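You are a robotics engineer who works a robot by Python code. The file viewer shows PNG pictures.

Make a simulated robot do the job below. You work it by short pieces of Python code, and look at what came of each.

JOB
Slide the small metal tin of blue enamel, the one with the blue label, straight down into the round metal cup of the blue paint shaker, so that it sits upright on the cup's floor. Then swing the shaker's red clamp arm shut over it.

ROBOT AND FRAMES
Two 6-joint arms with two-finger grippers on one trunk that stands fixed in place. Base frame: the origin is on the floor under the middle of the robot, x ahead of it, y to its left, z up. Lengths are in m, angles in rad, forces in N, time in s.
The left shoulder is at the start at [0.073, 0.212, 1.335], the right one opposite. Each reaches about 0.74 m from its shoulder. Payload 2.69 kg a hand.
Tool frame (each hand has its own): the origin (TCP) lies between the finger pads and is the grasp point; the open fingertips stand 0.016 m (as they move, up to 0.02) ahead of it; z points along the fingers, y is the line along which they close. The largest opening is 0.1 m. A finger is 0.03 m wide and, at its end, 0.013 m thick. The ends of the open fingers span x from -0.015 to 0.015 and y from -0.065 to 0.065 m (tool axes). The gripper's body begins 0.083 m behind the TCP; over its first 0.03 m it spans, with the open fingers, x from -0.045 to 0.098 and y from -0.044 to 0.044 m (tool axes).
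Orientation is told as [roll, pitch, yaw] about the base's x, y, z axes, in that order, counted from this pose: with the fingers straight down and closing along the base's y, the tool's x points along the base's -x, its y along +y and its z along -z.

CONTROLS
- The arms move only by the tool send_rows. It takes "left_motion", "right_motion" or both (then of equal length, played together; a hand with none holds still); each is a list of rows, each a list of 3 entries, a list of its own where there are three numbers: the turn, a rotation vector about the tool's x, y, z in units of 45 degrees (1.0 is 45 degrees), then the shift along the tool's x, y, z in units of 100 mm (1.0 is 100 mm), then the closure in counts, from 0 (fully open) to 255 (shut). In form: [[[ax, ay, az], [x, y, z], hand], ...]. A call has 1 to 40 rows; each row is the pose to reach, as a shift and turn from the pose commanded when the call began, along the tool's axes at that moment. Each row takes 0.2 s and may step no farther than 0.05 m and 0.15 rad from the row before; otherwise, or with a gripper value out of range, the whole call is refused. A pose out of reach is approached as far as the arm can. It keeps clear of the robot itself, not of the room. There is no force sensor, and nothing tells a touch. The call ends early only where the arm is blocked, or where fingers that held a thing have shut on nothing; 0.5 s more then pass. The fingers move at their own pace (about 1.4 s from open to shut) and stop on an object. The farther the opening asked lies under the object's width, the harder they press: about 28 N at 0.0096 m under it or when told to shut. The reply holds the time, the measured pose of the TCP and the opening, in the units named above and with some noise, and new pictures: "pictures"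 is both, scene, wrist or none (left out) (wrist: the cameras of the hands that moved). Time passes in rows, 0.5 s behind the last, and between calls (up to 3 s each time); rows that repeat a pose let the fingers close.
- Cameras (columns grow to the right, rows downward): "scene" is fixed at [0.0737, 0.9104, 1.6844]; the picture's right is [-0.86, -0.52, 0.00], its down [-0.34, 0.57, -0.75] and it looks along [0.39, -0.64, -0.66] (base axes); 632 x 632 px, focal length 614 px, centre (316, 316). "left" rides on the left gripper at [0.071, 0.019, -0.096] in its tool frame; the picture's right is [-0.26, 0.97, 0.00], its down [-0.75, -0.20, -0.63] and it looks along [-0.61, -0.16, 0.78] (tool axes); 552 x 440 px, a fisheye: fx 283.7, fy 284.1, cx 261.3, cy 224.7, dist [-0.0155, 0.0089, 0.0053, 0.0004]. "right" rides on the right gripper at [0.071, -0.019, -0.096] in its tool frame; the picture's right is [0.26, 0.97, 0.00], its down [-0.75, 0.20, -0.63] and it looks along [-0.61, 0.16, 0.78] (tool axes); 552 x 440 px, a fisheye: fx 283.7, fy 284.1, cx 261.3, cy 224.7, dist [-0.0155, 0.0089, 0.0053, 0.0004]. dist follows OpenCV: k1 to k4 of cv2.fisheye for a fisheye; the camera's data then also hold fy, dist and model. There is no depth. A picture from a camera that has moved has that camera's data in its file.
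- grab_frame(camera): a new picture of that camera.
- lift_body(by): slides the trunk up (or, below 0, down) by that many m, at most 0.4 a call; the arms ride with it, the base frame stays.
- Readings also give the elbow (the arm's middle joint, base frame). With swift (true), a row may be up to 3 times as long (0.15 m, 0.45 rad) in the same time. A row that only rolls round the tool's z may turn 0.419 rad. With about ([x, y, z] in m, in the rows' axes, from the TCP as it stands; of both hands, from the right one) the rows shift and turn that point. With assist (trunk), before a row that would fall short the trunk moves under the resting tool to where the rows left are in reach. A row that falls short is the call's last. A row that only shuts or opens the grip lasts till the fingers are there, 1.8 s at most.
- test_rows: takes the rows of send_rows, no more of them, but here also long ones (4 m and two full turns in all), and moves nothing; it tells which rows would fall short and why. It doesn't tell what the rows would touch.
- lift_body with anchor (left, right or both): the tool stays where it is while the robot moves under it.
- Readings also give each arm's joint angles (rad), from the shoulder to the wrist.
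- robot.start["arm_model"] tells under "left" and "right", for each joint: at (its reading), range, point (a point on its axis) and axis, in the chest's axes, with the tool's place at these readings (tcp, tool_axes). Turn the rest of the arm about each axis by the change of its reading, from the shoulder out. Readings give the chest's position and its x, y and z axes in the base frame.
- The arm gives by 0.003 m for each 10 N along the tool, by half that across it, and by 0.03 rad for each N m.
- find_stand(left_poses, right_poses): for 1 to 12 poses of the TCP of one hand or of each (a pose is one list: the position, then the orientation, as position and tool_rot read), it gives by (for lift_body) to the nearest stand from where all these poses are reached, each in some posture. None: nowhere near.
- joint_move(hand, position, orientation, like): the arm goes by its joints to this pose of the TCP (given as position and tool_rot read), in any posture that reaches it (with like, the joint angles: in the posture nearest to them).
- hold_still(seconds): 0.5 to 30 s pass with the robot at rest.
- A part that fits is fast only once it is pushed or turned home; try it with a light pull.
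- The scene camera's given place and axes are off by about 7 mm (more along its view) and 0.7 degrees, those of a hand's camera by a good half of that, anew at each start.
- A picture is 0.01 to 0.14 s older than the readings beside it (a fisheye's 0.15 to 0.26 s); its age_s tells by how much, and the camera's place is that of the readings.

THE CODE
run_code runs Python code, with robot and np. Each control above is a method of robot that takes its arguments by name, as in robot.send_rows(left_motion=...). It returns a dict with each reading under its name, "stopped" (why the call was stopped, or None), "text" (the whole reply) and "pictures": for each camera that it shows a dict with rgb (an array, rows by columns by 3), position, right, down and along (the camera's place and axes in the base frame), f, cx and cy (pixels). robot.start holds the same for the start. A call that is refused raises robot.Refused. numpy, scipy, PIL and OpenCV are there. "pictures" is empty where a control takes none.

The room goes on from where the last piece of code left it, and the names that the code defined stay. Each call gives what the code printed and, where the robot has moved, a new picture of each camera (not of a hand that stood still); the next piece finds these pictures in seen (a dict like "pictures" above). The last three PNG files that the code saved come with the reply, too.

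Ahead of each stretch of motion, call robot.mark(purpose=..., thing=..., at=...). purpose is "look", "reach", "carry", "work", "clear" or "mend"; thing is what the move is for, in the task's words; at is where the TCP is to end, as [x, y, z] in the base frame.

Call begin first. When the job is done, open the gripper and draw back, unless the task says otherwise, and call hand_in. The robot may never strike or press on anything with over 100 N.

Request:
begin()

```text
The code runs in /workdir/runs/start0.
time: 0.0
left_position: [0.2654, 0.2728, 1.2823]
left_tool_rot: [0.0, -0.001, 0.0]
left_gripper_width: 0.1002
left_joint angles: [0.148, 2.356, 0.0, 2.203, -0.82, 1.265, -2.646]
left_elbow: [0.0787, 0.4133, 1.5389]
right_position: [0.5264, 0.0175, 1.343]
right_tool_rot: [0.0, 0.001, 0.0]
right_gripper_width: 0.0997
right_joint angles: [1.969, 0.098, 0.0, 0.143, -2.728, 2.011, -2.756]
right_elbow: [0.3364, -0.1078, 1.4701]
trunk travel left (down, up): [-0.892, 0.048]
chest position: [0.0009, 0.0005, 1.3337]
chest axes: [[1.0, 0.0, -0.0001], [0.0, 1.0, -0.0002], [0.0001, 0.0002, 1.0]]
at 0 s; pictures: scene, right, left
```

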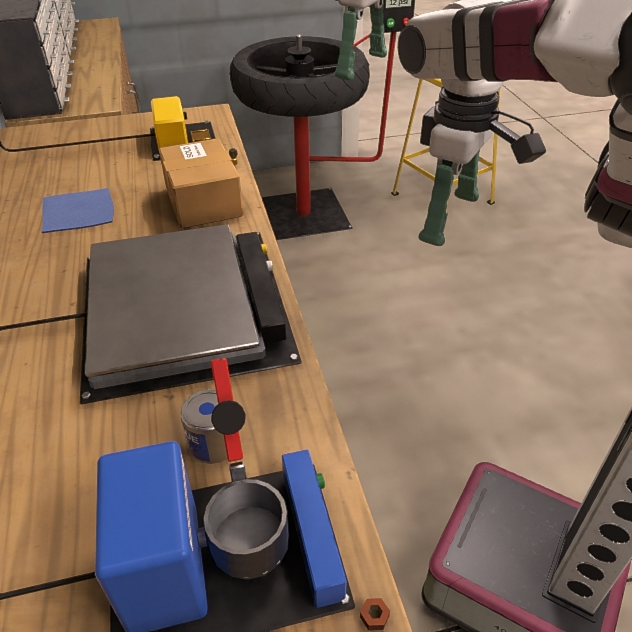

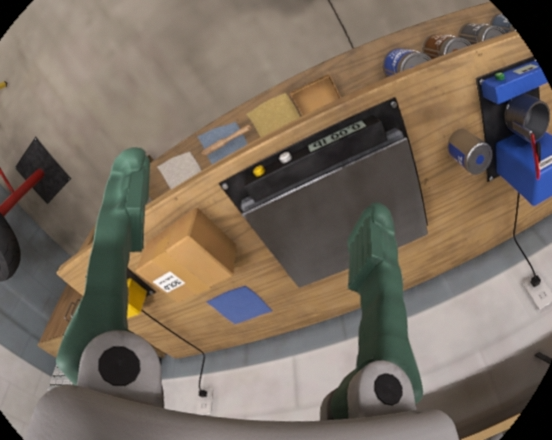

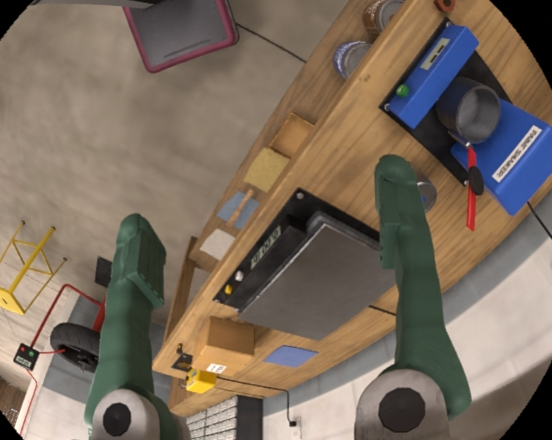

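```python
from PIL import Image
import cv2, json
S=robot.start
print(S.keys())
for k,p in S['pictures'].items():
    print(k,{a:(b if a!='rgb' else b.shape) for a,b in p.items()})
print(S['arm_model'])
def crop(p,box,s,name):
    im=Image.fromarray(p['rgb']).crop(box)
    im=im.resize((im.width*s,im.height*s),Image.BICUBIC); im.save(name)
P0=S['pictures']
crop(P0['scene'],(150,340,370,610),4,'a.png')
crop(P0['left'],(370,0,552,250),5,'b.png')
crop(P0['right'],(430,40,552,220),6,'c.png')
```

```text
dict_keys(['stopped', 'text', 'time', 'left_position', 'left_tool_rot', 'left_gripper_width', 'left_joint angles', 'left_elbow', 'right_position', 'right_tool_rot', 'right_gripper_width', 'right_joint angles', 'right_elbow', 'trunk travel left (down, up)', 'chest position', 'chest axes', 'pictures', 'arm_model'])
scene {'position': array([0.0737, 0.9104, 1.6844]), 'right': array([-0.856 , -0.5169,  0.    ]), 'down': array([-0.342 ,  0.5664, -0.7498]), 'along': array([ 0.3876, -0.6418, -0.6617]), 'f': 613.8, 'cx': 316.0, 'cy': 316.0, 'age_s': 0.047, 'rgb': (632, 632, 3)}
right {'position': array([ 0.4562, -0.0018,  1.4389]), 'right': array([-2.586e-01,  9.660e-01,  8.000e-04]), 'down': array([0.7504, 0.2004, 0.63  ]), 'along': array([ 0.6083,  0.1635, -0.7767]), 'f': 283.7, 'cx': 261.3, 'cy': 224.7, 'fy': 284.1, 'dist': array([-0.0155,  0.0089,  0.0053,  0.0004]), 'model': 'fisheye', 'age_s': 0.232, 'rgb': (440, 552, 3)}
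left {'position': array([0.1948, 0.2921, 1.3772]), 'right': array([ 2.566e-01,  9.666e-01, -6.000e-04]), 'down': array([ 0.7505, -0.1988,  0.6303]), 'along': array([ 0.609 , -0.1622, -0.7763]), 'f': 283.7, 'cx': 261.3, 'cy': 224.7, 'fy': 284.1, 'dist': array([-0.0155,  0.0089,  0.0053,  0.0004]), 'model': 'fisheye', 'age_s': 0.189, 'rgb': (440, 552, 3)}
{'left': {'at': [0.14835, 2.35567, 0.0, 2.20226, -0.82118, 1.26589, -2.64592], 'range': [[-1.15192, 2.96706], [-0.40143, 2.56563], [0.0, 0.0], [0.03491, 2.51327], [-2.86234, 2.86234], [-2.00713, 2.00713], [-3.00197, 3.00197]], 'point': [[0.0698, 0.1478, 0.0001], [0.0726, 0.212, 0.0003], [0.0667, 0.2731, 0.0609], [0.08, 0.4147, 0.2061], [0.1577, 0.3956, 0.2014], [0.2649, 0.2729, 0.1533], [0.2649, 0.2729, 0.0983]], 'axis': [[0.0, -0.9553, -0.2957], [0.989, -0.0437, 0.1414], [0.0, 0.0, 0.0], [0.1309, 0.704, -0.698], [-0.8391, 0.4537, 0.3002], [0.4757, 0.8796, 0.0002], [-0.0001, -0.0001, 1.0]], 'slides': [False, False, False, False, False, False, False], 'tcp': [0.265, 0.2729, -0.0517], 'tool_axes': [[-1.0, 0.0001, -0.0001], [0.0001, 1.0, 0.0001], [0.0001, 0.0001, -1.0]]}, 'right': {'at': [1.96786, 0.09721, 0.0, 0.14347, -2.72778, 2.00992, -2.75605], 'range': [[-1.15192, 2.96706], [-0.40143, 2.56563], [0.0, 0.0], [0.03491, 2.51327], [-2.86234, 2.86234], [-2.00713, 2.00713], [-3.00197, 3.00197]], 'point': [[0.0698, -0.1482, 0.0], [0.0873, -0.2047, 0.0252], [0.1653, -0.1784, 0.0513], [0.3365, -0.1096, 0.1365], [0.4137, -0.0902, 0.1457], [0.5266, 0.0169, 0.2138], [0.5266, 0.0169, 0.1588]], 'axis': [[0.0, -0.9554, 0.2954], [0.3869, -0.2724, -0.881], [0.0, 0.0, 0.0], [0.1857, -0.9128, 0.3638], [0.8387, 0.3402, 0.4254], [-0.3759, 0.9267, 0.0001], [0.0001, 0.0002, -1.0]], 'slides': [False, False, False, False, False, False, False],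 'tcp': [0.5266, 0.017, 0.0088], 'tool_axes': [[-1.0, 0.0001, -0.0001], [0.0001, 1.0, 0.0002], [0.0001, 0.0002, -1.0]]}}
at 0 s; pictures: a.png, b.png, c.png
```

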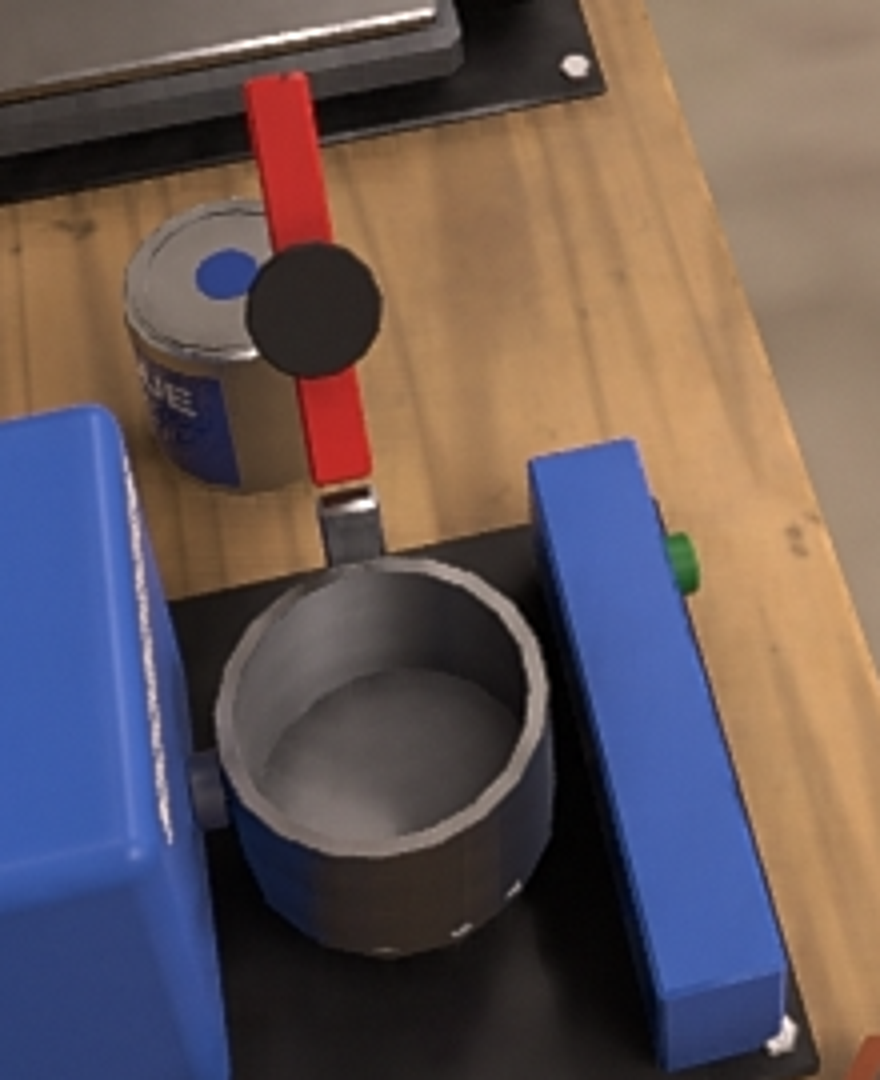

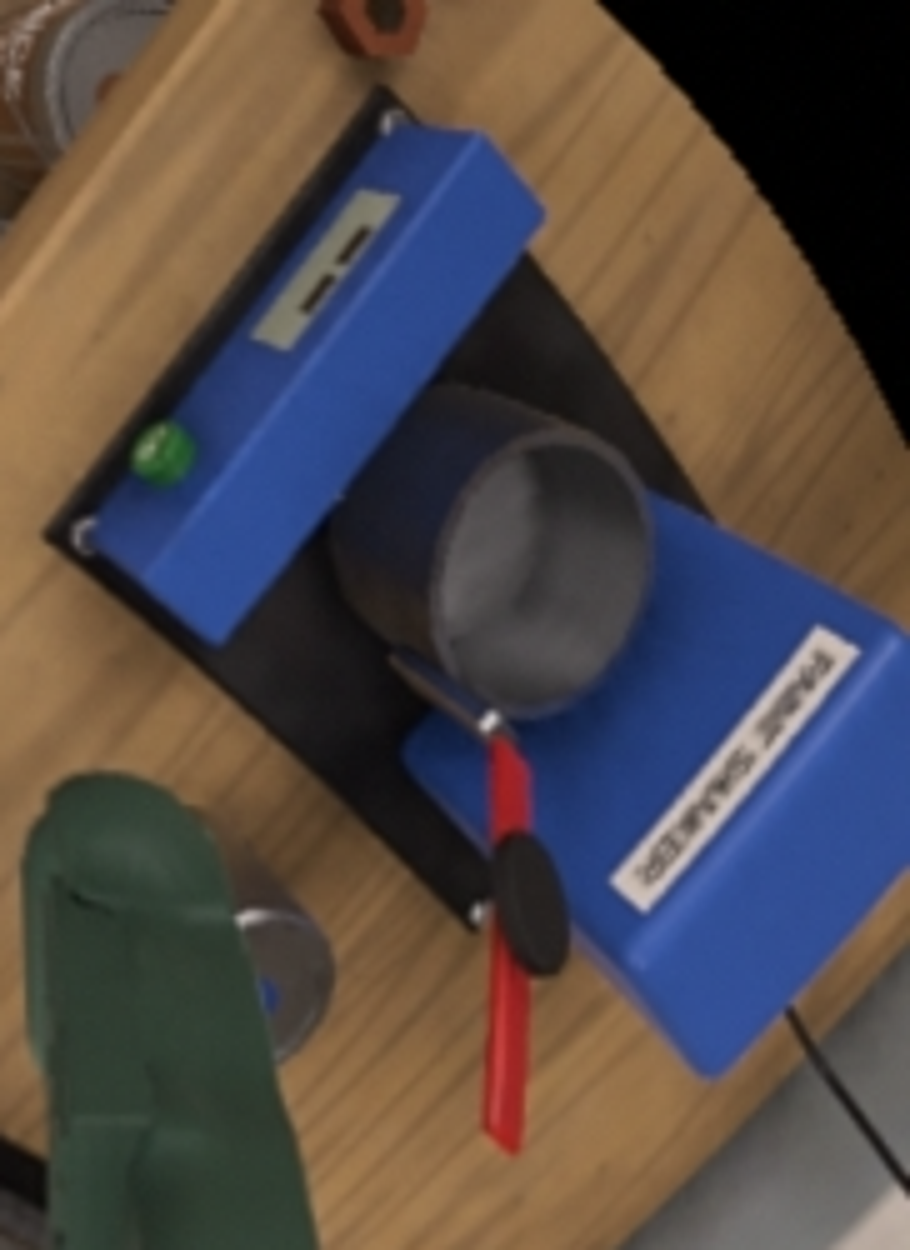

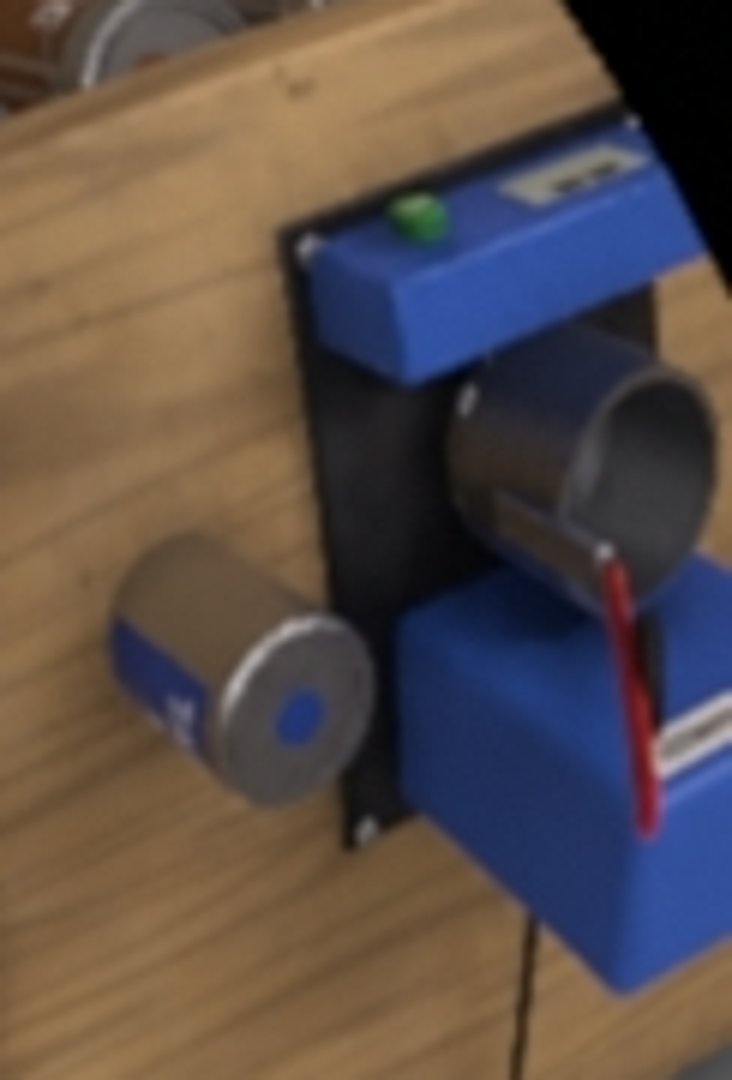

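```python
from scipy.spatial.transform import Rotation as Rot
from scipy.optimize import least_squares
np.set_printoptions(precision=4,suppress=True)
def axes(p):
    M=np.array([p['right'],p['down'],p['along']]).T
    U,_,Vt=np.linalg.svd(M); return U@Vt
def ray(p,u,v):
    if p.get('model')=='fisheye':
        K=np.array([[p['f'],0,p['cx']],[0,p['fy'],p['cy']],[0,0,1.]])
        x=(u-p['cx'])/p['f']; y=(v-p['cy'])/p['fy']; td=np.hypot(x,y); t=td
        k=p['dist']
        for i in range(20):
            t=td/(1+k[0]*t**2+k[1]*t**4+k[2]*t**6+k[3]*t**8)
        d=np.array([np.sin(t)*x/td,np.sin(t)*y/td,np.cos(t)])
    else:
        d=np.array([(u-p['cx'])/p['f'],(v-p['cy'])/p['f'],1.])
    d=axes(p)@d
    return np.array(p['position']),d/np.linalg.norm(d)
def proj(p,X):
    X=np.atleast_2d(X); c=(X-p['position'])@axes(p)
    if p.get('model')=='fisheye':
        r=np.hypot(c[:,0],c[:,1]); t=np.arctan2(r,c[:,2]); k=p['dist']
        td=t*(1+k[0]*t**2+k[1]*t**4+k[2]*t**6+k[3]*t**8)
        return np.c_[p['cx']+p['f']*td*c[:,0]/r,p['cy']+p['fy']*td*c[:,1]/r]
    return np.c_[p['cx']+p['f']*c[:,0]/c[:,2],p['cy']+p['f']*c[:,1]/c[:,2]]
def tri(obs):
    A=np.zeros((3,3));b=np.zeros(3)
    for p,(u,v) in obs:
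        o,d=ray(p,u,v); M=np.eye(3)-np.outer(d,d); A+=M;b+=M@o
    X=np.linalg.solve(A,b)
    return X,[np.round(proj(p,X)[0]-uv,1) for p,uv in obs]
def onz(p,uv,z):
    o,d=ray(p,*uv); return o+d*(z-o[2])/d[2]
sa=lambda x,y:(150+x/4-.5,340+y/4-.5)
lb=lambda x,y:(370+x/5-.5,y/5-.5)
rc=lambda x,y:(430+x/6-.5,40+y/6-.5)
s,l,r=P0['scene'],P0['left'],P0['right']
pts={
'tin top':[(s,sa(226,273)),(r,rc(300,717)),(l,lb(255,995))],
'green':[(s,sa(685,563)),(l,lb(160,452)),(r,rc(418,215))],
'armtip':[(s,sa(276,77)),(l,lb(503,1143)),(r,rc(648,835))],
'pad':[(s,sa(314,309)),(l,lb(535,903))],
'hinge':[(s,sa(347,497)),(l,lb(490,722)),(r,rc(605,552))],
'cup':[(s,sa(383,705)),(l,lb(542,573)),(r,rc(638,490))],
'bolt':[(s,sa(781,1035)),(l,lb(392,122)),(r,rc(632,124))],
'bolt2':[(l,lb(85,535)),(r,rc(309,248))],
'bolt3':[(l,lb(481,912)),(r,rc(368,830))],
'platecorner':[(l,lb(45,532)),(r,rc(277,232))],
'panelc':[(s,sa(530,461)),(l,lb(218,647)),(r,rc(410,385))],
'panelc2':[(s,sa(635,439)),(l,lb(143,577)),(r,rc(392,292))],
'housec':[(s,sa(105,405)),(l,lb(632,968)),(r,rc(640,810))],
'scalebolt':[(s,sa(575,66)),(l,(300,195)),(r,(394,105))],
}
for k,o in pts.items(): print(k,*tri(o))
crop(r,(370,0,530,100),7,'a.png')
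crop(l,(320,0,420,100),8,'b.png')
```

```text
tin top [0.5113 0.4993 0.993 ] [array([-1.6,  1.8]), array([2.4, 0.2]), array([-3.6,  0.9])]
green [0.3237 0.4875 0.9412] [array([-1.5,  1.5]), array([-3.1,  0.8]), array([2. , 0.1])]
armtip [0.4627 0.512  1.1347] [array([-3.7, -0.1]), array([-3.3, -0.1]), array([ 2.3, -1.2])]
pad [0.419  0.5501 1.0895] [array([-0.4, -0.5]), array([-0. , -0.6])]
hinge [0.396  0.5691 1.0254] [array([1.5, 2.2]), array([-2.6,  0.6]), array([1.6, 1.8])]
cup [0.3596 0.6099 0.995 ] [array([-1.5,  1.3]), array([-3.2,  0.4]), array([2. , 0.3])]
bolt [0.2186 0.6042 0.9172] [array([-1.1,  2.1]), array([-3.3,  1.7]), array([ 2.3, -0.2])]
bolt2 [0.3588 0.4748 0.9054] [array([-1.4, -1. ]), array([0.6, 1.3])]
bolt3 [0.5556 0.6732 0.9095] [array([-1.3, -1.2]), array([0.8, 1.3])]
platecorner [0.3593 0.4633 0.8967] [array([-0.9, -0.7]), array([0.4, 0.8])]
panelc [0.3839 0.4942 0.967 ] [array([-1.9,  0.8]), array([-2.9,  0. ]), array([1.8, 0.1])]
panelc2 [0.358  0.4674 0.9653] [array([-2.4,  1.5]), array([-3.3,  1.1]), array([ 2.1, -0.7])]
housec [0.4617 0.6057 1.0739] [array([-2.7,  0.1]), array([-4.1, -1.4]), array([2.6, 0.8])]
scalebolt [0.502  0.2834 0.9197] [array([-1.5,  1. ]), array([-2.2,  0.7]), array([ 1.3, -0.4])]
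at 0 s; pictures: a.png, b.png
```

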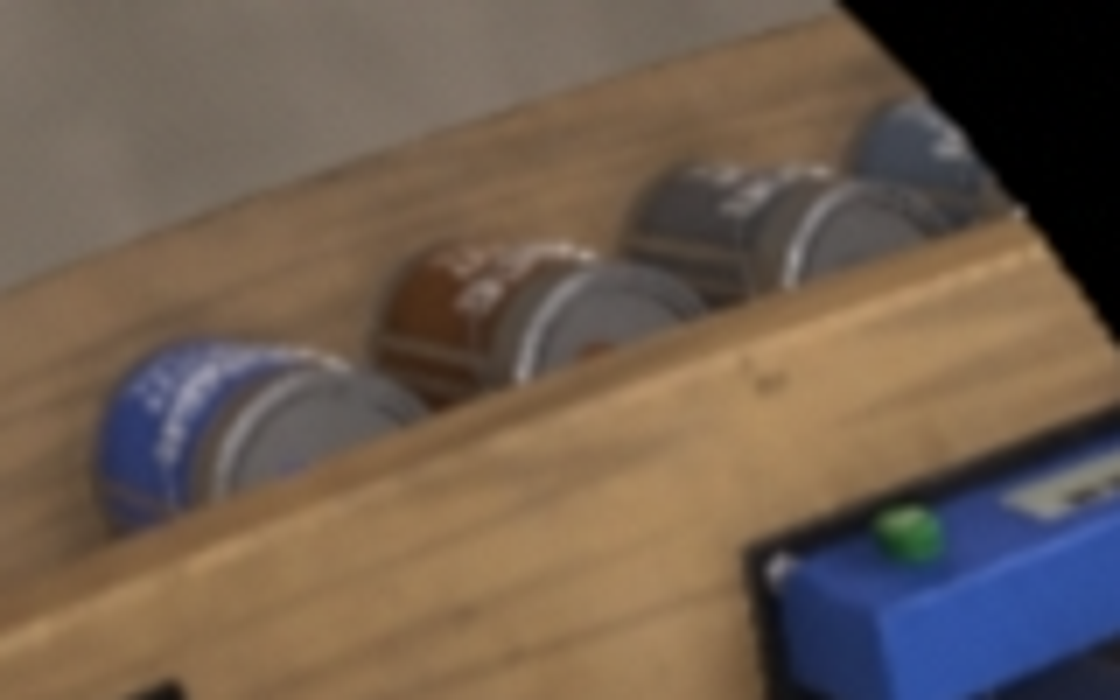

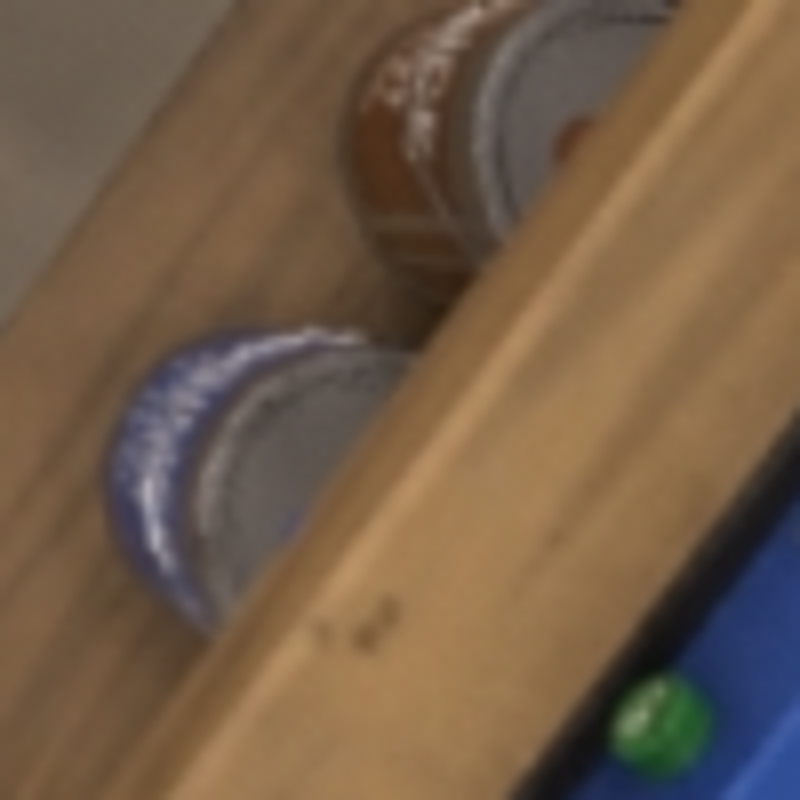

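```python
def avg(cam,n=6):
    fs=[robot.grab_frame(camera=cam)['pictures'][cam] for i in range(n)]
    p=dict(fs[-1]); p['rgb']=np.mean([f['rgb'].astype(float) for f in fs],0).round().astype(np.uint8)
    for k in ('position','right','down','along'): p[k]=np.mean([f[k] for f in fs],0)
    return p
s0,l0,r0=avg('scene',4),avg('left',4),avg('right',4)
crop(s0,(390,60,570,260),6,'a.png')
crop(l0,(60,130,490,440),3,'b.png')
crop(s0,(310,0,420,100),8,'c.png')
print(l0['position'],r0['position'])
```

```text
[0.1948 0.2921 1.3772] [ 0.4562 -0.0018  1.4389]
at 0 s; pictures: a.png, b.png, c.png
```

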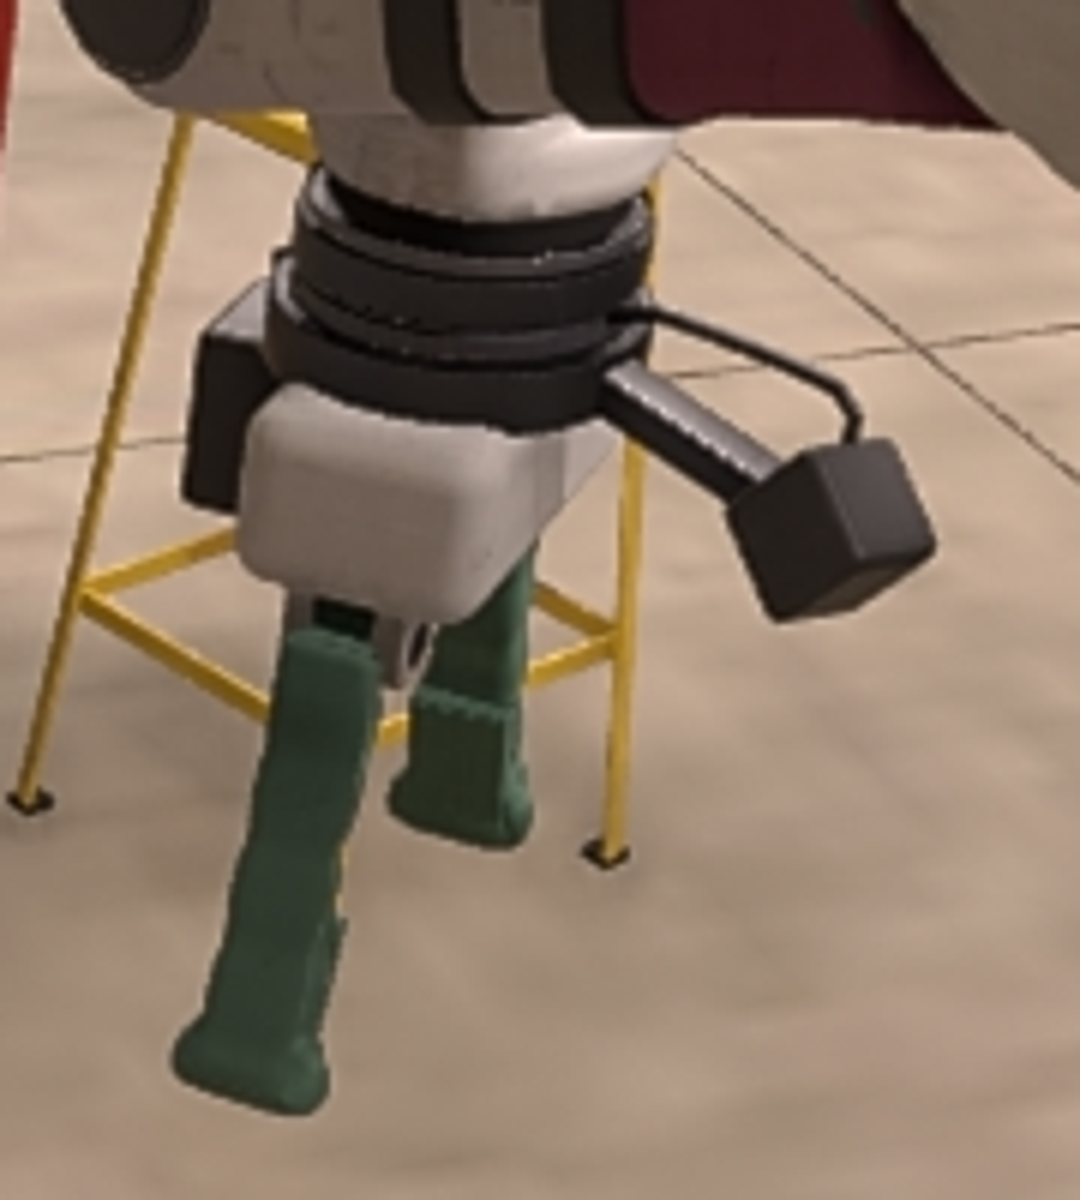

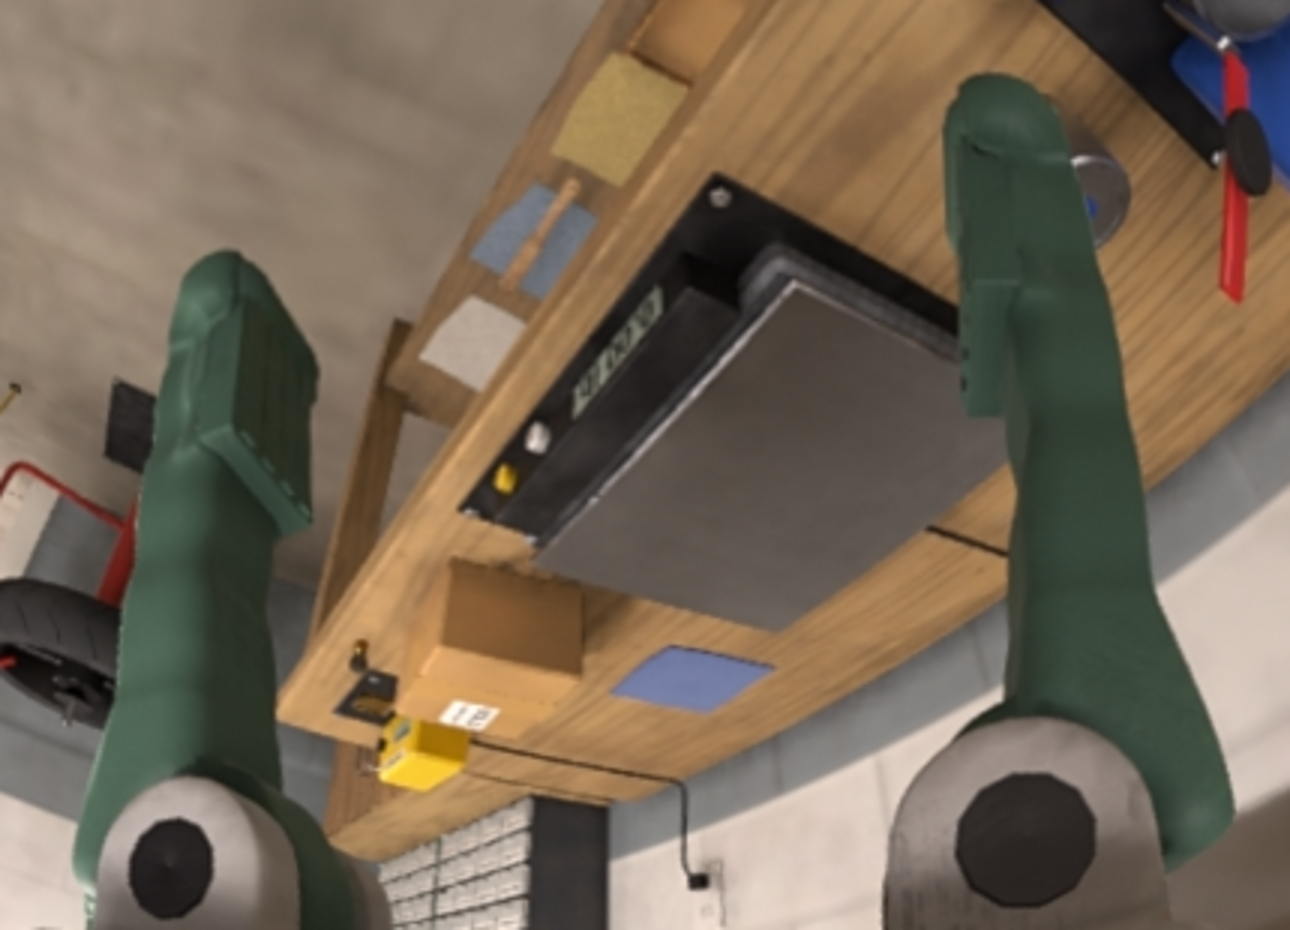

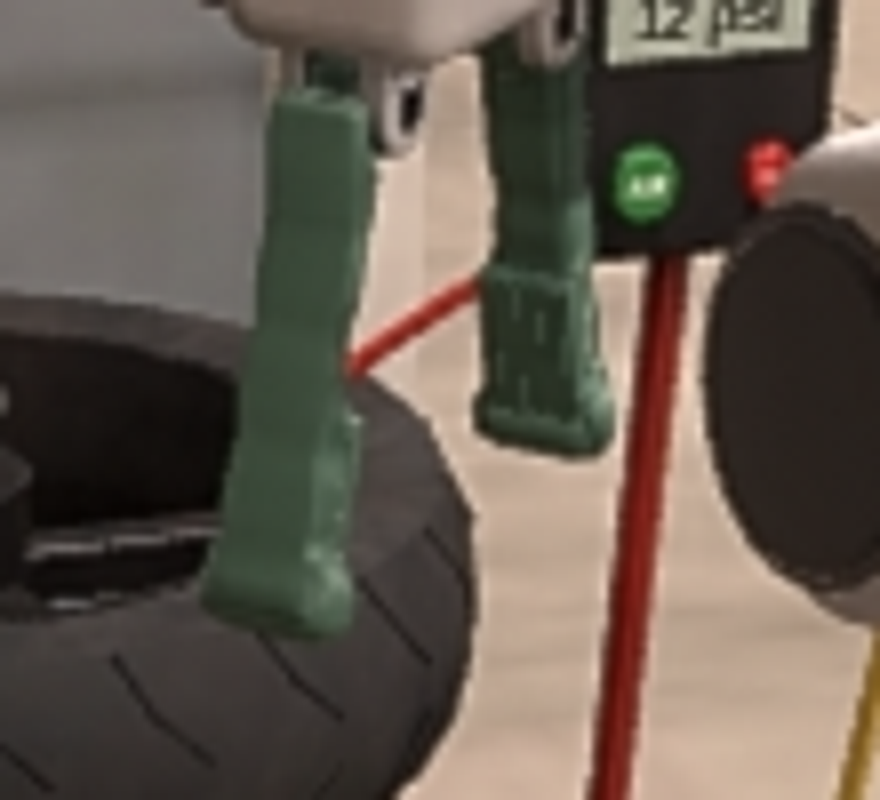

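```python
R0=np.diag([-1.,1,-1])
def Rtool(rpy): return Rot.from_euler('xyz',rpy).as_matrix()@R0
def rpy_of(R): return Rot.from_matrix(R@R0.T).as_euler('xyz')
pL=np.array(S['left_position']);RL=Rtool(S['left_tool_rot'])
def tool_pt(p,uv,x,pL=pL,RL=RL):
    o,d=ray(p,*uv); o=RL.T@(o-pL); d=RL.T@d
    return o+d*(x-o[0])/d[0]
f=lambda x,y:(60+x/3-.5,130+y/3-.5)
for n,uv,x in [('Lpad rear near',(232,428),.011),('Lpad rear far',(312,522),-.011),('Lpad front near',(243,295),.011),('Lpad front far',(316,375),-.014),('Rpad rear near',(962,283),.011),('Rpad rear far',(966,415),-.011),('R front near',(947,135),.014),('R front far',(950,235),-.014),('pivL',(171,866),.012),('pivR',(1026,840),.012),('tipL',(222,252),.015),('tipR',(995,73),.015)]:
    print(n,tool_pt(l0,f(*uv),x))
crop(s0,(170,380,260,480),10,'a.png')
crop(s0,(190,455,310,590),8,'b.png')
crop(r0,(440,115,505,185),14,'c.png')
```

```text
Lpad rear near [ 0.011  -0.0436 -0.0316]
Lpad rear far [-0.011  -0.0448 -0.0298]
Lpad front near [ 0.011  -0.0525 -0.0035]
Lpad front far [-0.014  -0.0551  0.0048]
Rpad rear near [ 0.011   0.0416 -0.0306]
Rpad rear far [-0.011   0.043  -0.0302]
R front near [ 0.014   0.0479 -0.0071]
R front far [-0.014   0.0528  0.0079]
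pivL [ 0.012  -0.0334 -0.0847]
pivR [ 0.012   0.0315 -0.0851]
tipL [ 0.015  -0.0572  0.0037]
tipR [0.015  0.0592 0.0045]
at 0 s; pictures: a.png, b.png, c.png
```

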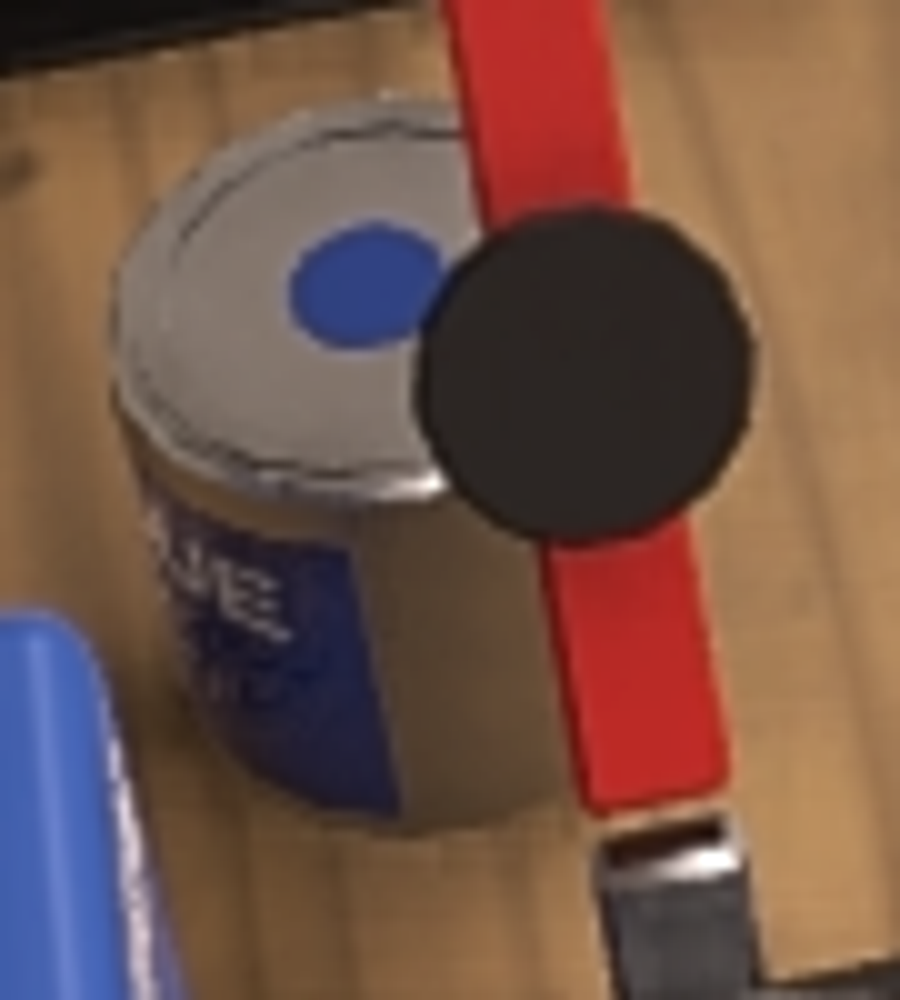

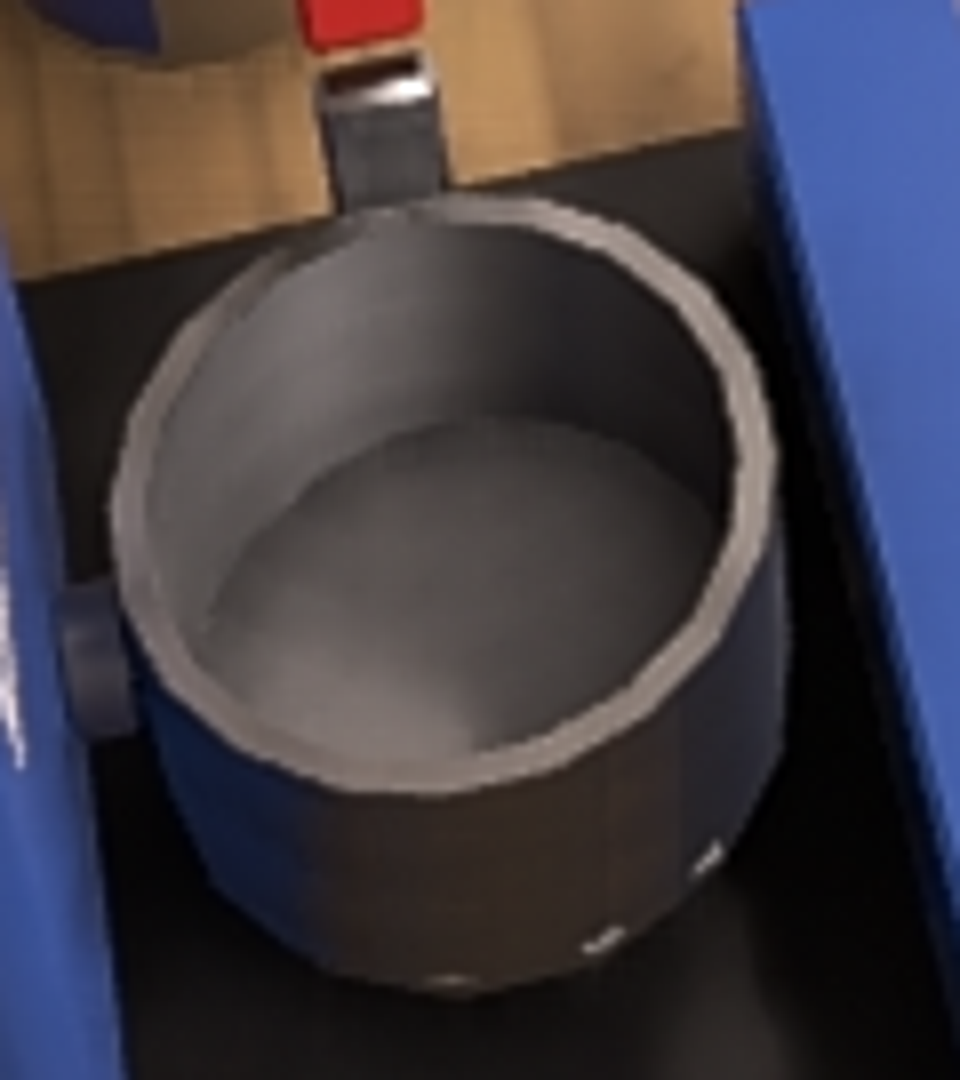

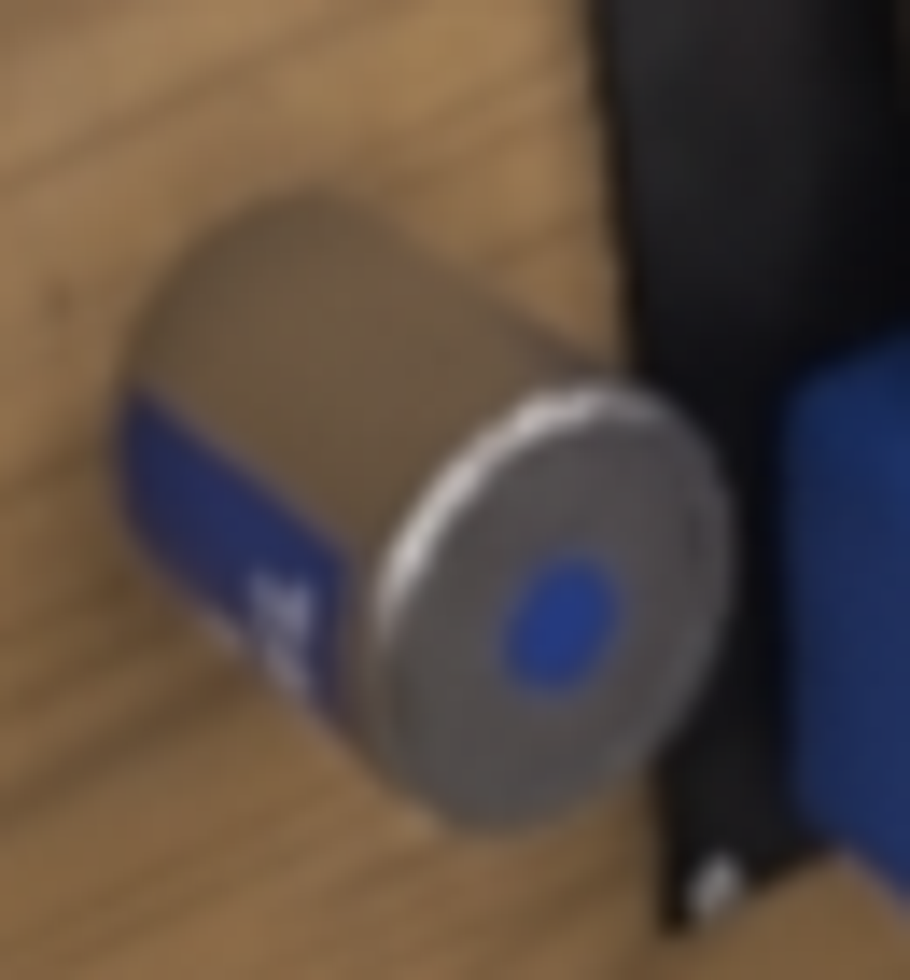

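```python
def cf(box,s): return lambda x,y:(box[0]+x/s-.5,box[1]+y/s-.5)
def circ(p,uvs,z):
    X=np.array([onz(p,uv,z) for uv in uvs])[:,:2]
    r=least_squares(lambda q:np.hypot(*(X-q[:2]).T)-q[2],[*X.mean(0),.04]); return r.x,np.std(r.fun)
def circz(p,uvs,c,rad,z0):
    r=least_squares(lambda q:np.array([np.hypot(*(onz(p,uv,q[0])[:2]-c))-rad for uv in uvs]),[z0]); return r.x,np.std(r.fun)
fa=cf((170,380),10);fb=cf((190,455),8);fc=cf((440,115),14)
tt=[fa(*q) for q in [(110,330),(130,240),(200,155),(300,105),(390,93),(450,100),(125,400),(190,465),(280,497),(380,505),(440,495)]]
tb=[fa(*q) for q in [(250,785),(320,822),(400,835),(480,828),(560,800)]]
co=[fb(*q) for q in [(110,510),(130,410),(185,320),(265,250),(470,193),(560,203),(650,240),(720,295),(765,375),(780,470),(762,560),(720,650),(650,722),(550,775),(450,795),(340,790),(240,755),(165,690),(120,600)]]
ci=[fb(*q) for q in [(150,505),(168,420),(215,340),(290,275),(470,225),(550,235),(620,265),(680,315),(720,380),(735,460),(725,545),(690,620),(625,690),(540,735),(450,755),(350,748),(265,715),(198,660),(160,590)]]
cfl=[fb(*q) for q in [(205,620),(240,550),(310,480),(400,432),(490,417),(580,430),(660,465),(715,520)]]
cob=[fb(*q) for q in [(215,890),(320,965),(450,997),(600,960),(720,870),(783,750)]]
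for z in (.985,.993):
    c,e=circ(s0,tt,z);print('tin',z,c,e,circz(s0,tb,c[:2],c[2],.9))
tr=[fc(*q) for q in [(372,640),(390,540),(450,455),(530,395),(610,380),(690,420),(735,530),(715,660),(640,770),(560,820),(480,830),(400,770)]]
trb=[fc(*q) for q in [(112,450),(125,350),(180,255),(250,200),(320,187)]]
c,e=circ(r0,tr,.993);print('tin r',c,e,circz(r0,trb,c[:2],c[2],.9))
c,e=circ(s0,co,.995);print('cup o',c,e,circz(s0,cob,c[:2],c[2],.9))
c,e=circ(s0,ci,.995);print('cup i',c,e,circz(s0,cfl,c[:2],c[2],.9))
# gripper body points
g=cf((390,60),6)
for n,uv,y in [('box',(185,500),.015),('box top',(200,335),.015),('ringL',(265,310),0.02),('ring2L',(295,215),0.02),('ring2R',(652,230),-.02)]:
    o,d=ray(s0,*g(*uv)); o=RL.T@(o-pL); d=RL.T@d; print(n,o+d*(y-o[1])/d[1])
print(proj(s0,pL+RL@np.array([0,.057,.016])),g(245,1100))
```

```text
tin 0.985 [0.5139 0.4911 0.0392] 0.0006057450573578898 (array([0.9054]), np.float64(0.0004186300471827413))
tin 0.993 [0.5089 0.4959 0.0388] 0.0005988163177827332 (array([0.9143]), np.float64(0.00041384155832756503))
tin r [0.5121 0.4901 0.0391] 0.001163069217512541 (array([0.9159]), np.float64(0.0006355122511613748))
cup o [0.3602 0.6061 0.0521] 0.0003116449512035307 (array([0.9331]), np.float64(0.00033181757287076443))
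cup i [0.3604 0.6061 0.0456] 0.00023248907439692165 (array([0.9379]), np.float64(0.0005729610625026609))
box [-0.0454  0.015  -0.087 ]
box top [-0.0463  0.015  -0.1192]
ringL [-0.0327  0.02   -0.1288]
ring2L [-0.0294  0.02   -0.1468]
ring2R [ 0.0232 -0.02   -0.1414]
[[431.381  247.3325]] (430.3333333333333, 242.83333333333334)
at 0 s; pictures: none, as the robot has not moved
```

```python
from scipy.spatial.transform import Slerp
from scipy.interpolate import CubicSpline, PchipInterpolator
def Rlean(az,lean):
    # tool x (camera side) points to azimuth az; the hand leans back toward that side
    a=np.radians(az);t=np.radians(lean);h=np.array([np.cos(a),np.sin(a),0]);up=np.array([0,0,1.])
    z=-(np.cos(t)*up+np.sin(t)*h); x=np.cos(t)*h-np.sin(t)*up
    return np.c_[x,np.cross(z,x),z]
cmd={'p':np.array([0.2657,0.2731,1.282]),'R':R0.copy(),'g':0}
def rows_of(poses):
    out=[]
    for p,R,g in poses:
        rv=Rot.from_matrix(cmd['R'].T@R).as_rotvec()/(np.pi/4)
        out.append([rv.tolist(),(cmd['R'].T@(p-cmd['p'])/.1).tolist(),int(round(g))])
    return out
def ease(n,a=.25):
    t=np.arange(1,n+1)/n; v=1/(1-a)
    return np.where(t<a,v*t*t/(2*a),np.where(t>1-a,1-v*(1-t)**2/(2*a),v*(t-a/2)))
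def line(p,R,g,n,frm=None):
    p0,R0_,g0=frm or (cmd['p'],cmd['R'],cmd['g'])
    sl=Slerp([0,1],Rot.from_matrix([R0_,R]))
    return [(p0+(p-p0)*s,sl(min(s,1)).as_matrix(),g0+(g-g0)*s) for s in ease(n)]
def steps(poses):
    q=[(cmd['p'],cmd['R'],0)]+poses
    return max(np.linalg.norm(a[0]-b[0]) for a,b in zip(q,q[1:])),max(Rot.from_matrix(a[1].T@b[1]).magnitude() for a,b in zip(q,q[1:]))
def go(poses):
    global last
    last=robot.send_rows(left_motion=rows_of(poses))
    cmd['p'],cmd['R'],cmd['g']=poses[-1]
    print(last['text']); 
    print('cmd',cmd['p'],'err',np.array(last['left_position'])-cmd['p'],Rot.from_matrix(Rtool(last['left_tool_rot'])@cmd['R'].T).as_rotvec())
    return last
tin=np.array([.512,.496,.988]); cup=np.array([.360,.608,.995])
Rg=Rlean(-80,21); Rc=Rlean(180,21)
pre=tin-Rg[:,2]*.10
ps=line(pre,Rg,0,17); print(steps(ps))
print(robot.test_rows(left_motion=rows_of(ps+[(tin,Rg,0),(tin+[-.02,-.05,.06],Rg,0),(np.array([.36,.47,1.10]),Rlean(-130,21),0),(cup+[0,0,.11],Rc,0),(cup+[0,0,.022],Rc,0),(cup+[0,0,.1],Rc,0),(np.array([.48,.495,1.2]),Rlean(-133,10),0),(np.array([.48,.495,1.12]),Rlean(-133,10),0),(np.array([.41,.555,1.17]),Rlean(-133,10),0),(np.array([.31,.65,1.05]),Rlean(-133,10),0)]))['text'])
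```

```text
(np.float64(0.029264645030296407), 0.13907984471392396)
left hand would fall short: row 7, 8, 9, 10, 11, 12, 13, 14, 15, 16, 17, 18, 19, 20, 21, 22, 23, 24 (row 7: joint 2 at its end (1 is at the shoulder); short by 0.01 m and 0.052 rad; another posture of the arm reaches the last pose; with assist the robot looks for a place from which the rows are in reach)
at 0 s; pictures: scene
```

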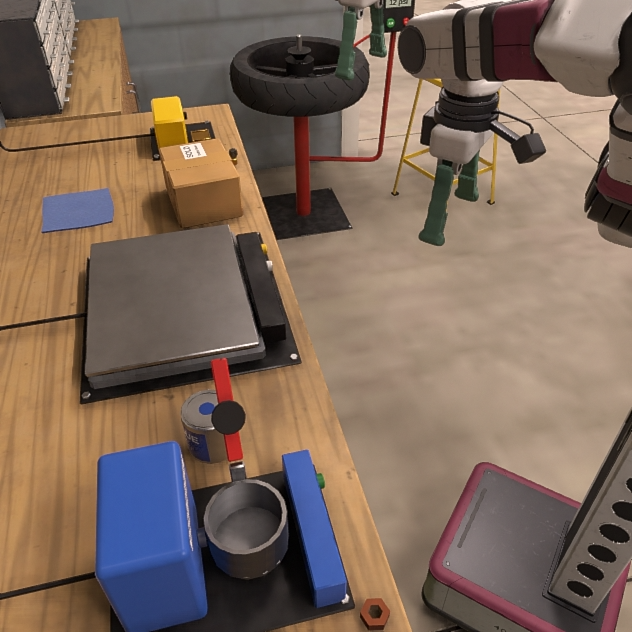

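```python
AM=S['arm_model']['left']; q0=np.array(AM['at']); rng=np.array(AM['range']); idx=[0,1,3,4,5,6]
PT=np.array(AM['point']);AX=np.array(AM['axis']); chest=np.array(S['chest position'])
def rod(a,t):
    a=a/np.linalg.norm(a);K=np.array([[0,-a[2],a[1]],[a[2],0,-a[0]],[-a[1],a[0],0]]);return np.eye(3)+np.sin(t)*K+(1-np.cos(t))*K@K
def fk(q6,dz=0,full=False):
    R=np.eye(3);t=np.zeros(3);J=[];A=[]
    for k,i in enumerate(idx):
        J.append(R@PT[i]+t+chest+[0,0,dz]);A.append(R@AX[i])
        Ri=rod(AX[i],q6[k]-q0[i]); t=t+R@(PT[i]-Ri@PT[i]); R=R@Ri
    p=R@np.array(AM['tcp'])+t+chest+[0,0,dz]; Rt=R@np.array(AM['tool_axes']).T
    return (p,Rt,np.array(J),np.array(A)) if full else (p,Rt)
lo,hi=rng[idx,0],rng[idx,1]
def ik(p,R,q,dz=0,lim=True,it=60):
    q=np.array(q,float)
    for i in range(it):
        pp,RR,J,A=fk(q,dz,True)
        e=np.r_[p-pp,.3*Rot.from_matrix(R@RR.T).as_rotvec()]
        if np.linalg.norm(e)<1e-5: break
        Jm=np.r_[np.cross(A,pp-J).T,.3*A.T]
        d=Jm.T@np.linalg.solve(Jm@Jm.T+1e-5*np.eye(6),e); d*=min(1,.3/np.abs(d).max()); q=q+d
        if lim:q=np.clip(q,lo,hi)
    return q,np.linalg.norm(e)
def allik(p,R,dz=0,n=40):
    out=[];rs=np.random.RandomState(0)
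    for i in range(n):
        q,e=ik(p,R,rs.uniform(lo,hi),dz)
        if e<1e-3 and not any(np.abs(q-o).max()<.05 for o in out): out.append(q)
    return out
for dz in (0,-.1,-.2):
  print('dz',dz)
  for n,p,R in [('start',cmd['p']+[0,0,dz],R0),('pre',pre,Rg),('tin',tin,Rg),('above',cup+[0,0,.11],Rc),('cup',cup+[0,0,.022],Rc),('a0',np.array([.48,.495,1.12]),Rlean(-133,10)),('a1',np.array([.31,.65,1.05]),Rlean(-133,10))]:
    for q in allik(p,R,dz,25): print('  ',n,q.round(2),'elbow',fk(q,dz,True)[2][2].round(3))
```

```text
dz 0
   start [ 0.15  2.36  2.2  -0.82  1.26 -2.65] elbow [0.081 0.415 1.54 ]
   pre [ 0.82  0.52  1.07  0.09 -1.95  1.6 ] elbow [0.309 0.322 1.195]
   tin [ 0.79  0.51  0.71  0.08 -1.56  1.58] elbow [0.304 0.32  1.186]
   above [-0.19  1.54  1.05 -1.27  1.1   2.48] elbow [0.076 0.501 1.322]
   above [-0.36  1.73  1.56  1.8  -0.87 -0.15] elbow [0.075 0.498 1.373]
   cup [-0.07  1.29  0.92 -1.51  1.07  2.39] elbow [0.086 0.489 1.252]
   cup [-0.16  1.32  1.47  1.4  -1.03 -0.17] elbow [0.071 0.492 1.259]
   a0 [ 0.6   0.89  1.49  0.75 -1.99  0.88] elbow [0.24  0.418 1.211]
   a0 [ 0.64  1.08  1.1  -2.31  1.79 -2.59] elbow [0.227 0.449 1.257]
   a1 [-0.17  1.43  1.44  1.35 -1.25  0.66] elbow [0.073 0.498 1.292]
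dz -0.1
   start [ 0.15  2.36  2.2  -0.82  1.26 -2.65] elbow [0.081 0.415 1.44 ]
   tin [ 0.83  0.6   1.01  0.14 -1.91  1.55] elbow [0.306 0.341 1.107]
   tin [ 0.84  0.85  0.89 -2.86  1.83 -1.77] elbow [0.287 0.396 1.148]
   cup [-0.22  1.58  1.06 -1.23  1.1   2.48] elbow [0.076 0.501 1.233]
   cup [-1.1   2.09  1.22 -0.03  0.64  1.94] elbow [0.121 0.477 1.33 ]
   cup [-0.41  1.81  1.56  1.91 -0.82 -0.18] elbow [0.081 0.494 1.294]
   a0 [ 0.87  1.17  1.07 -2.33  2.01 -2.63] elbow [0.245 0.449 1.21 ]
   a1 [-0.19  1.69  0.94 -1.38  1.32 -3.  ] elbow [0.084 0.499 1.265]
dz -0.2
   start [ 0.15  2.36  2.2  -0.82  1.26 -2.65] elbow [0.081 0.415 1.34 ]
at 0 s; pictures: none, as the robot has not moved
```

```python
def margin(q): return np.minimum(q-lo,hi-q)[:5].min()
def ik5(p,R,q,dz):
    q,e=ik(p,R,q,dz,lim=False,it=40); return q,e
for dz in (0,-.06,-.12):
  print('dz',dz)
  for az in (-130,-110,-90,-70,-45,-20,10,40):
    for ln in (12,22,32):
        R=Rlean(az,ln); o=[]
        for p in (tin,tin+[0,-.04,.11]):
            q,e=ik5(p,R,[.7,.95,.9,-2.4,1.7,-2.65+np.radians(az+140)],dz); o.append((q,e))
        if max(e for q,e in o)<1e-3 and min(margin(q) for q,e in o)>-.1: print('  ',az,ln,[ (q.round(2),round(margin(q),2)) for q,e in o])
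```

```text
dz 0
   -130 12 [(array([ 0.65,  0.84,  0.75, -2.53,  1.41, -2.66]), np.float64(0.33)), (array([ 0.7 ,  0.93,  1.12, -2.47,  1.79, -2.48]), np.float64(0.22))]
   -130 22 [(array([ 0.51,  0.84,  1.02, -2.61,  1.36, -2.51]), np.float64(0.25)), (array([ 0.6 ,  0.94,  1.34, -2.54,  1.74, -2.37]), np.float64(0.27))]
   -130 32 [(array([ 0.4 ,  0.82,  1.22, -2.74,  1.3 , -2.38]), np.float64(0.12)), (array([ 0.51,  0.93,  1.53, -2.66,  1.69, -2.28]), np.float64(0.2))]
   -110 12 [(array([ 0.7 ,  0.82,  0.69, -2.63,  1.44, -2.32]), np.float64(0.23)), (array([ 0.75,  0.9 ,  1.08, -2.57,  1.85, -2.16]), np.float64(0.16))]
   -110 22 [(array([ 0.59,  0.79,  0.95, -2.77,  1.46, -2.18]), np.float64(0.1)), (array([ 0.68,  0.87,  1.28, -2.7 ,  1.86, -2.09]), np.float64(0.15))]
   -110 32 [(array([ 0.52,  0.74,  1.14, -2.95,  1.47, -2.08]), np.float64(-0.08)), (array([ 0.62,  0.82,  1.45, -2.88,  1.87, -2.05]), np.float64(-0.02))]
   -90 12 [(array([ 0.79,  0.79,  0.56, -2.71,  1.46, -2.  ]), np.float64(0.15)), (array([ 0.8 ,  0.87,  1.  , -2.65,  1.89, -1.85]), np.float64(0.11))]
   -90 22 [(array([ 0.72,  0.75,  0.77, -2.89,  1.52, -1.88]), np.float64(-0.03)), (array([ 0.77,  0.81,  1.15, -2.84,  1.95, -1.82]), np.float64(0.02))]
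   -70 12 [(array([ 0.97,  0.77,  0.2 , -2.81,  1.35, -1.74]), np.float64(0.05)), (array([ 0.87,  0.85,  0.89, -2.71,  1.92, -1.55]), np.float64(0.09))]
dz -0.06
   -130 12 [(array([ 0.67,  0.92,  0.89, -2.49,  1.58, -2.62]), np.float64(0.37)), (array([ 0.81,  0.99,  1.13, -2.45,  1.92, -2.48]), np.float64(0.09))]
   -130 22 [(array([ 0.54,  0.93,  1.15, -2.54,  1.52, -2.48]), np.float64(0.32)), (array([ 0.71,  1.01,  1.36, -2.49,  1.87, -2.38]), np.float64(0.14))]
   -130 32 [(array([ 0.44,  0.92,  1.34, -2.66,  1.46, -2.36]), np.float64(0.21)), (array([ 0.62,  1.01,  1.55, -2.58,  1.82, -2.29]), np.float64(0.19))]
   -110 12 [(array([ 0.72,  0.89,  0.85, -2.58,  1.63, -2.28]), np.float64(0.28)), (array([ 0.85,  0.96,  1.1 , -2.55,  1.98, -2.17]), np.float64(0.03))]
   -110 22 [(array([ 0.63,  0.87,  1.08, -2.71,  1.63, -2.17]), np.float64(0.16)), (array([ 0.79,  0.93,  1.3 , -2.67,  1.99, -2.11]), np.float64(0.02))]
   -110 32 [(array([ 0.56,  0.83,  1.27, -2.87,  1.64, -2.09]), np.float64(-0.01)), (array([ 0.73,  0.89,  1.47, -2.83,  2.  , -2.08]), np.float64(0.01))]
   -90 12 [(array([ 0.79,  0.87,  0.75, -2.67,  1.66, -1.97]), np.float64(0.19)), (array([ 0.91,  0.92,  1.02, -2.64,  2.02, -1.87]), np.float64(-0.02))]
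   -90 22 [(array([ 0.74,  0.82,  0.94, -2.84,  1.71, -1.89]), np.float64(0.02)), (array([ 0.87,  0.87,  1.18, -2.82,  2.08, -1.86]), np.float64(-0.07))]
   -70 12 [(array([ 0.89,  0.84,  0.58, -2.75,  1.66, -1.68]), np.float64(0.11)), (array([ 0.97,  0.9 ,  0.91, -2.72,  2.05, -1.58]), np.float64(-0.04))]
dz -0.12
   -130 12 [(array([ 0.74,  0.99,  0.96, -2.46,  1.73, -2.6 ]), np.float64(0.28)), (array([ 0.95,  1.03,  1.1 , -2.47,  2.04, -2.52]), np.float64(-0.03))]
   -130 22 [(array([ 0.62,  1.01,  1.21, -2.49,  1.66, -2.47]), np.float64(0.34)), (array([ 0.85,  1.05,  1.33, -2.48,  1.99, -2.41]), np.float64(0.02))]
   -130 32 [(array([ 0.52,  1.02,  1.41, -2.57,  1.6 , -2.35]), np.float64(0.29)), (array([ 0.76,  1.07,  1.53, -2.53,  1.93, -2.33]), np.float64(0.07))]
   -110 12 [(array([ 0.79,  0.96,  0.92, -2.56,  1.78, -2.27]), np.float64(0.23)), (array([ 0.99,  1.  ,  1.06, -2.58,  2.09, -2.21]), np.float64(-0.09))]
   -110 22 [(array([ 0.7 ,  0.95,  1.15, -2.66,  1.78, -2.17]), np.float64(0.2)), (array([ 0.92,  0.98,  1.27, -2.67,  2.1 , -2.16]), np.float64(-0.1))]
at 0 s; pictures: none, as the robot has not moved
```

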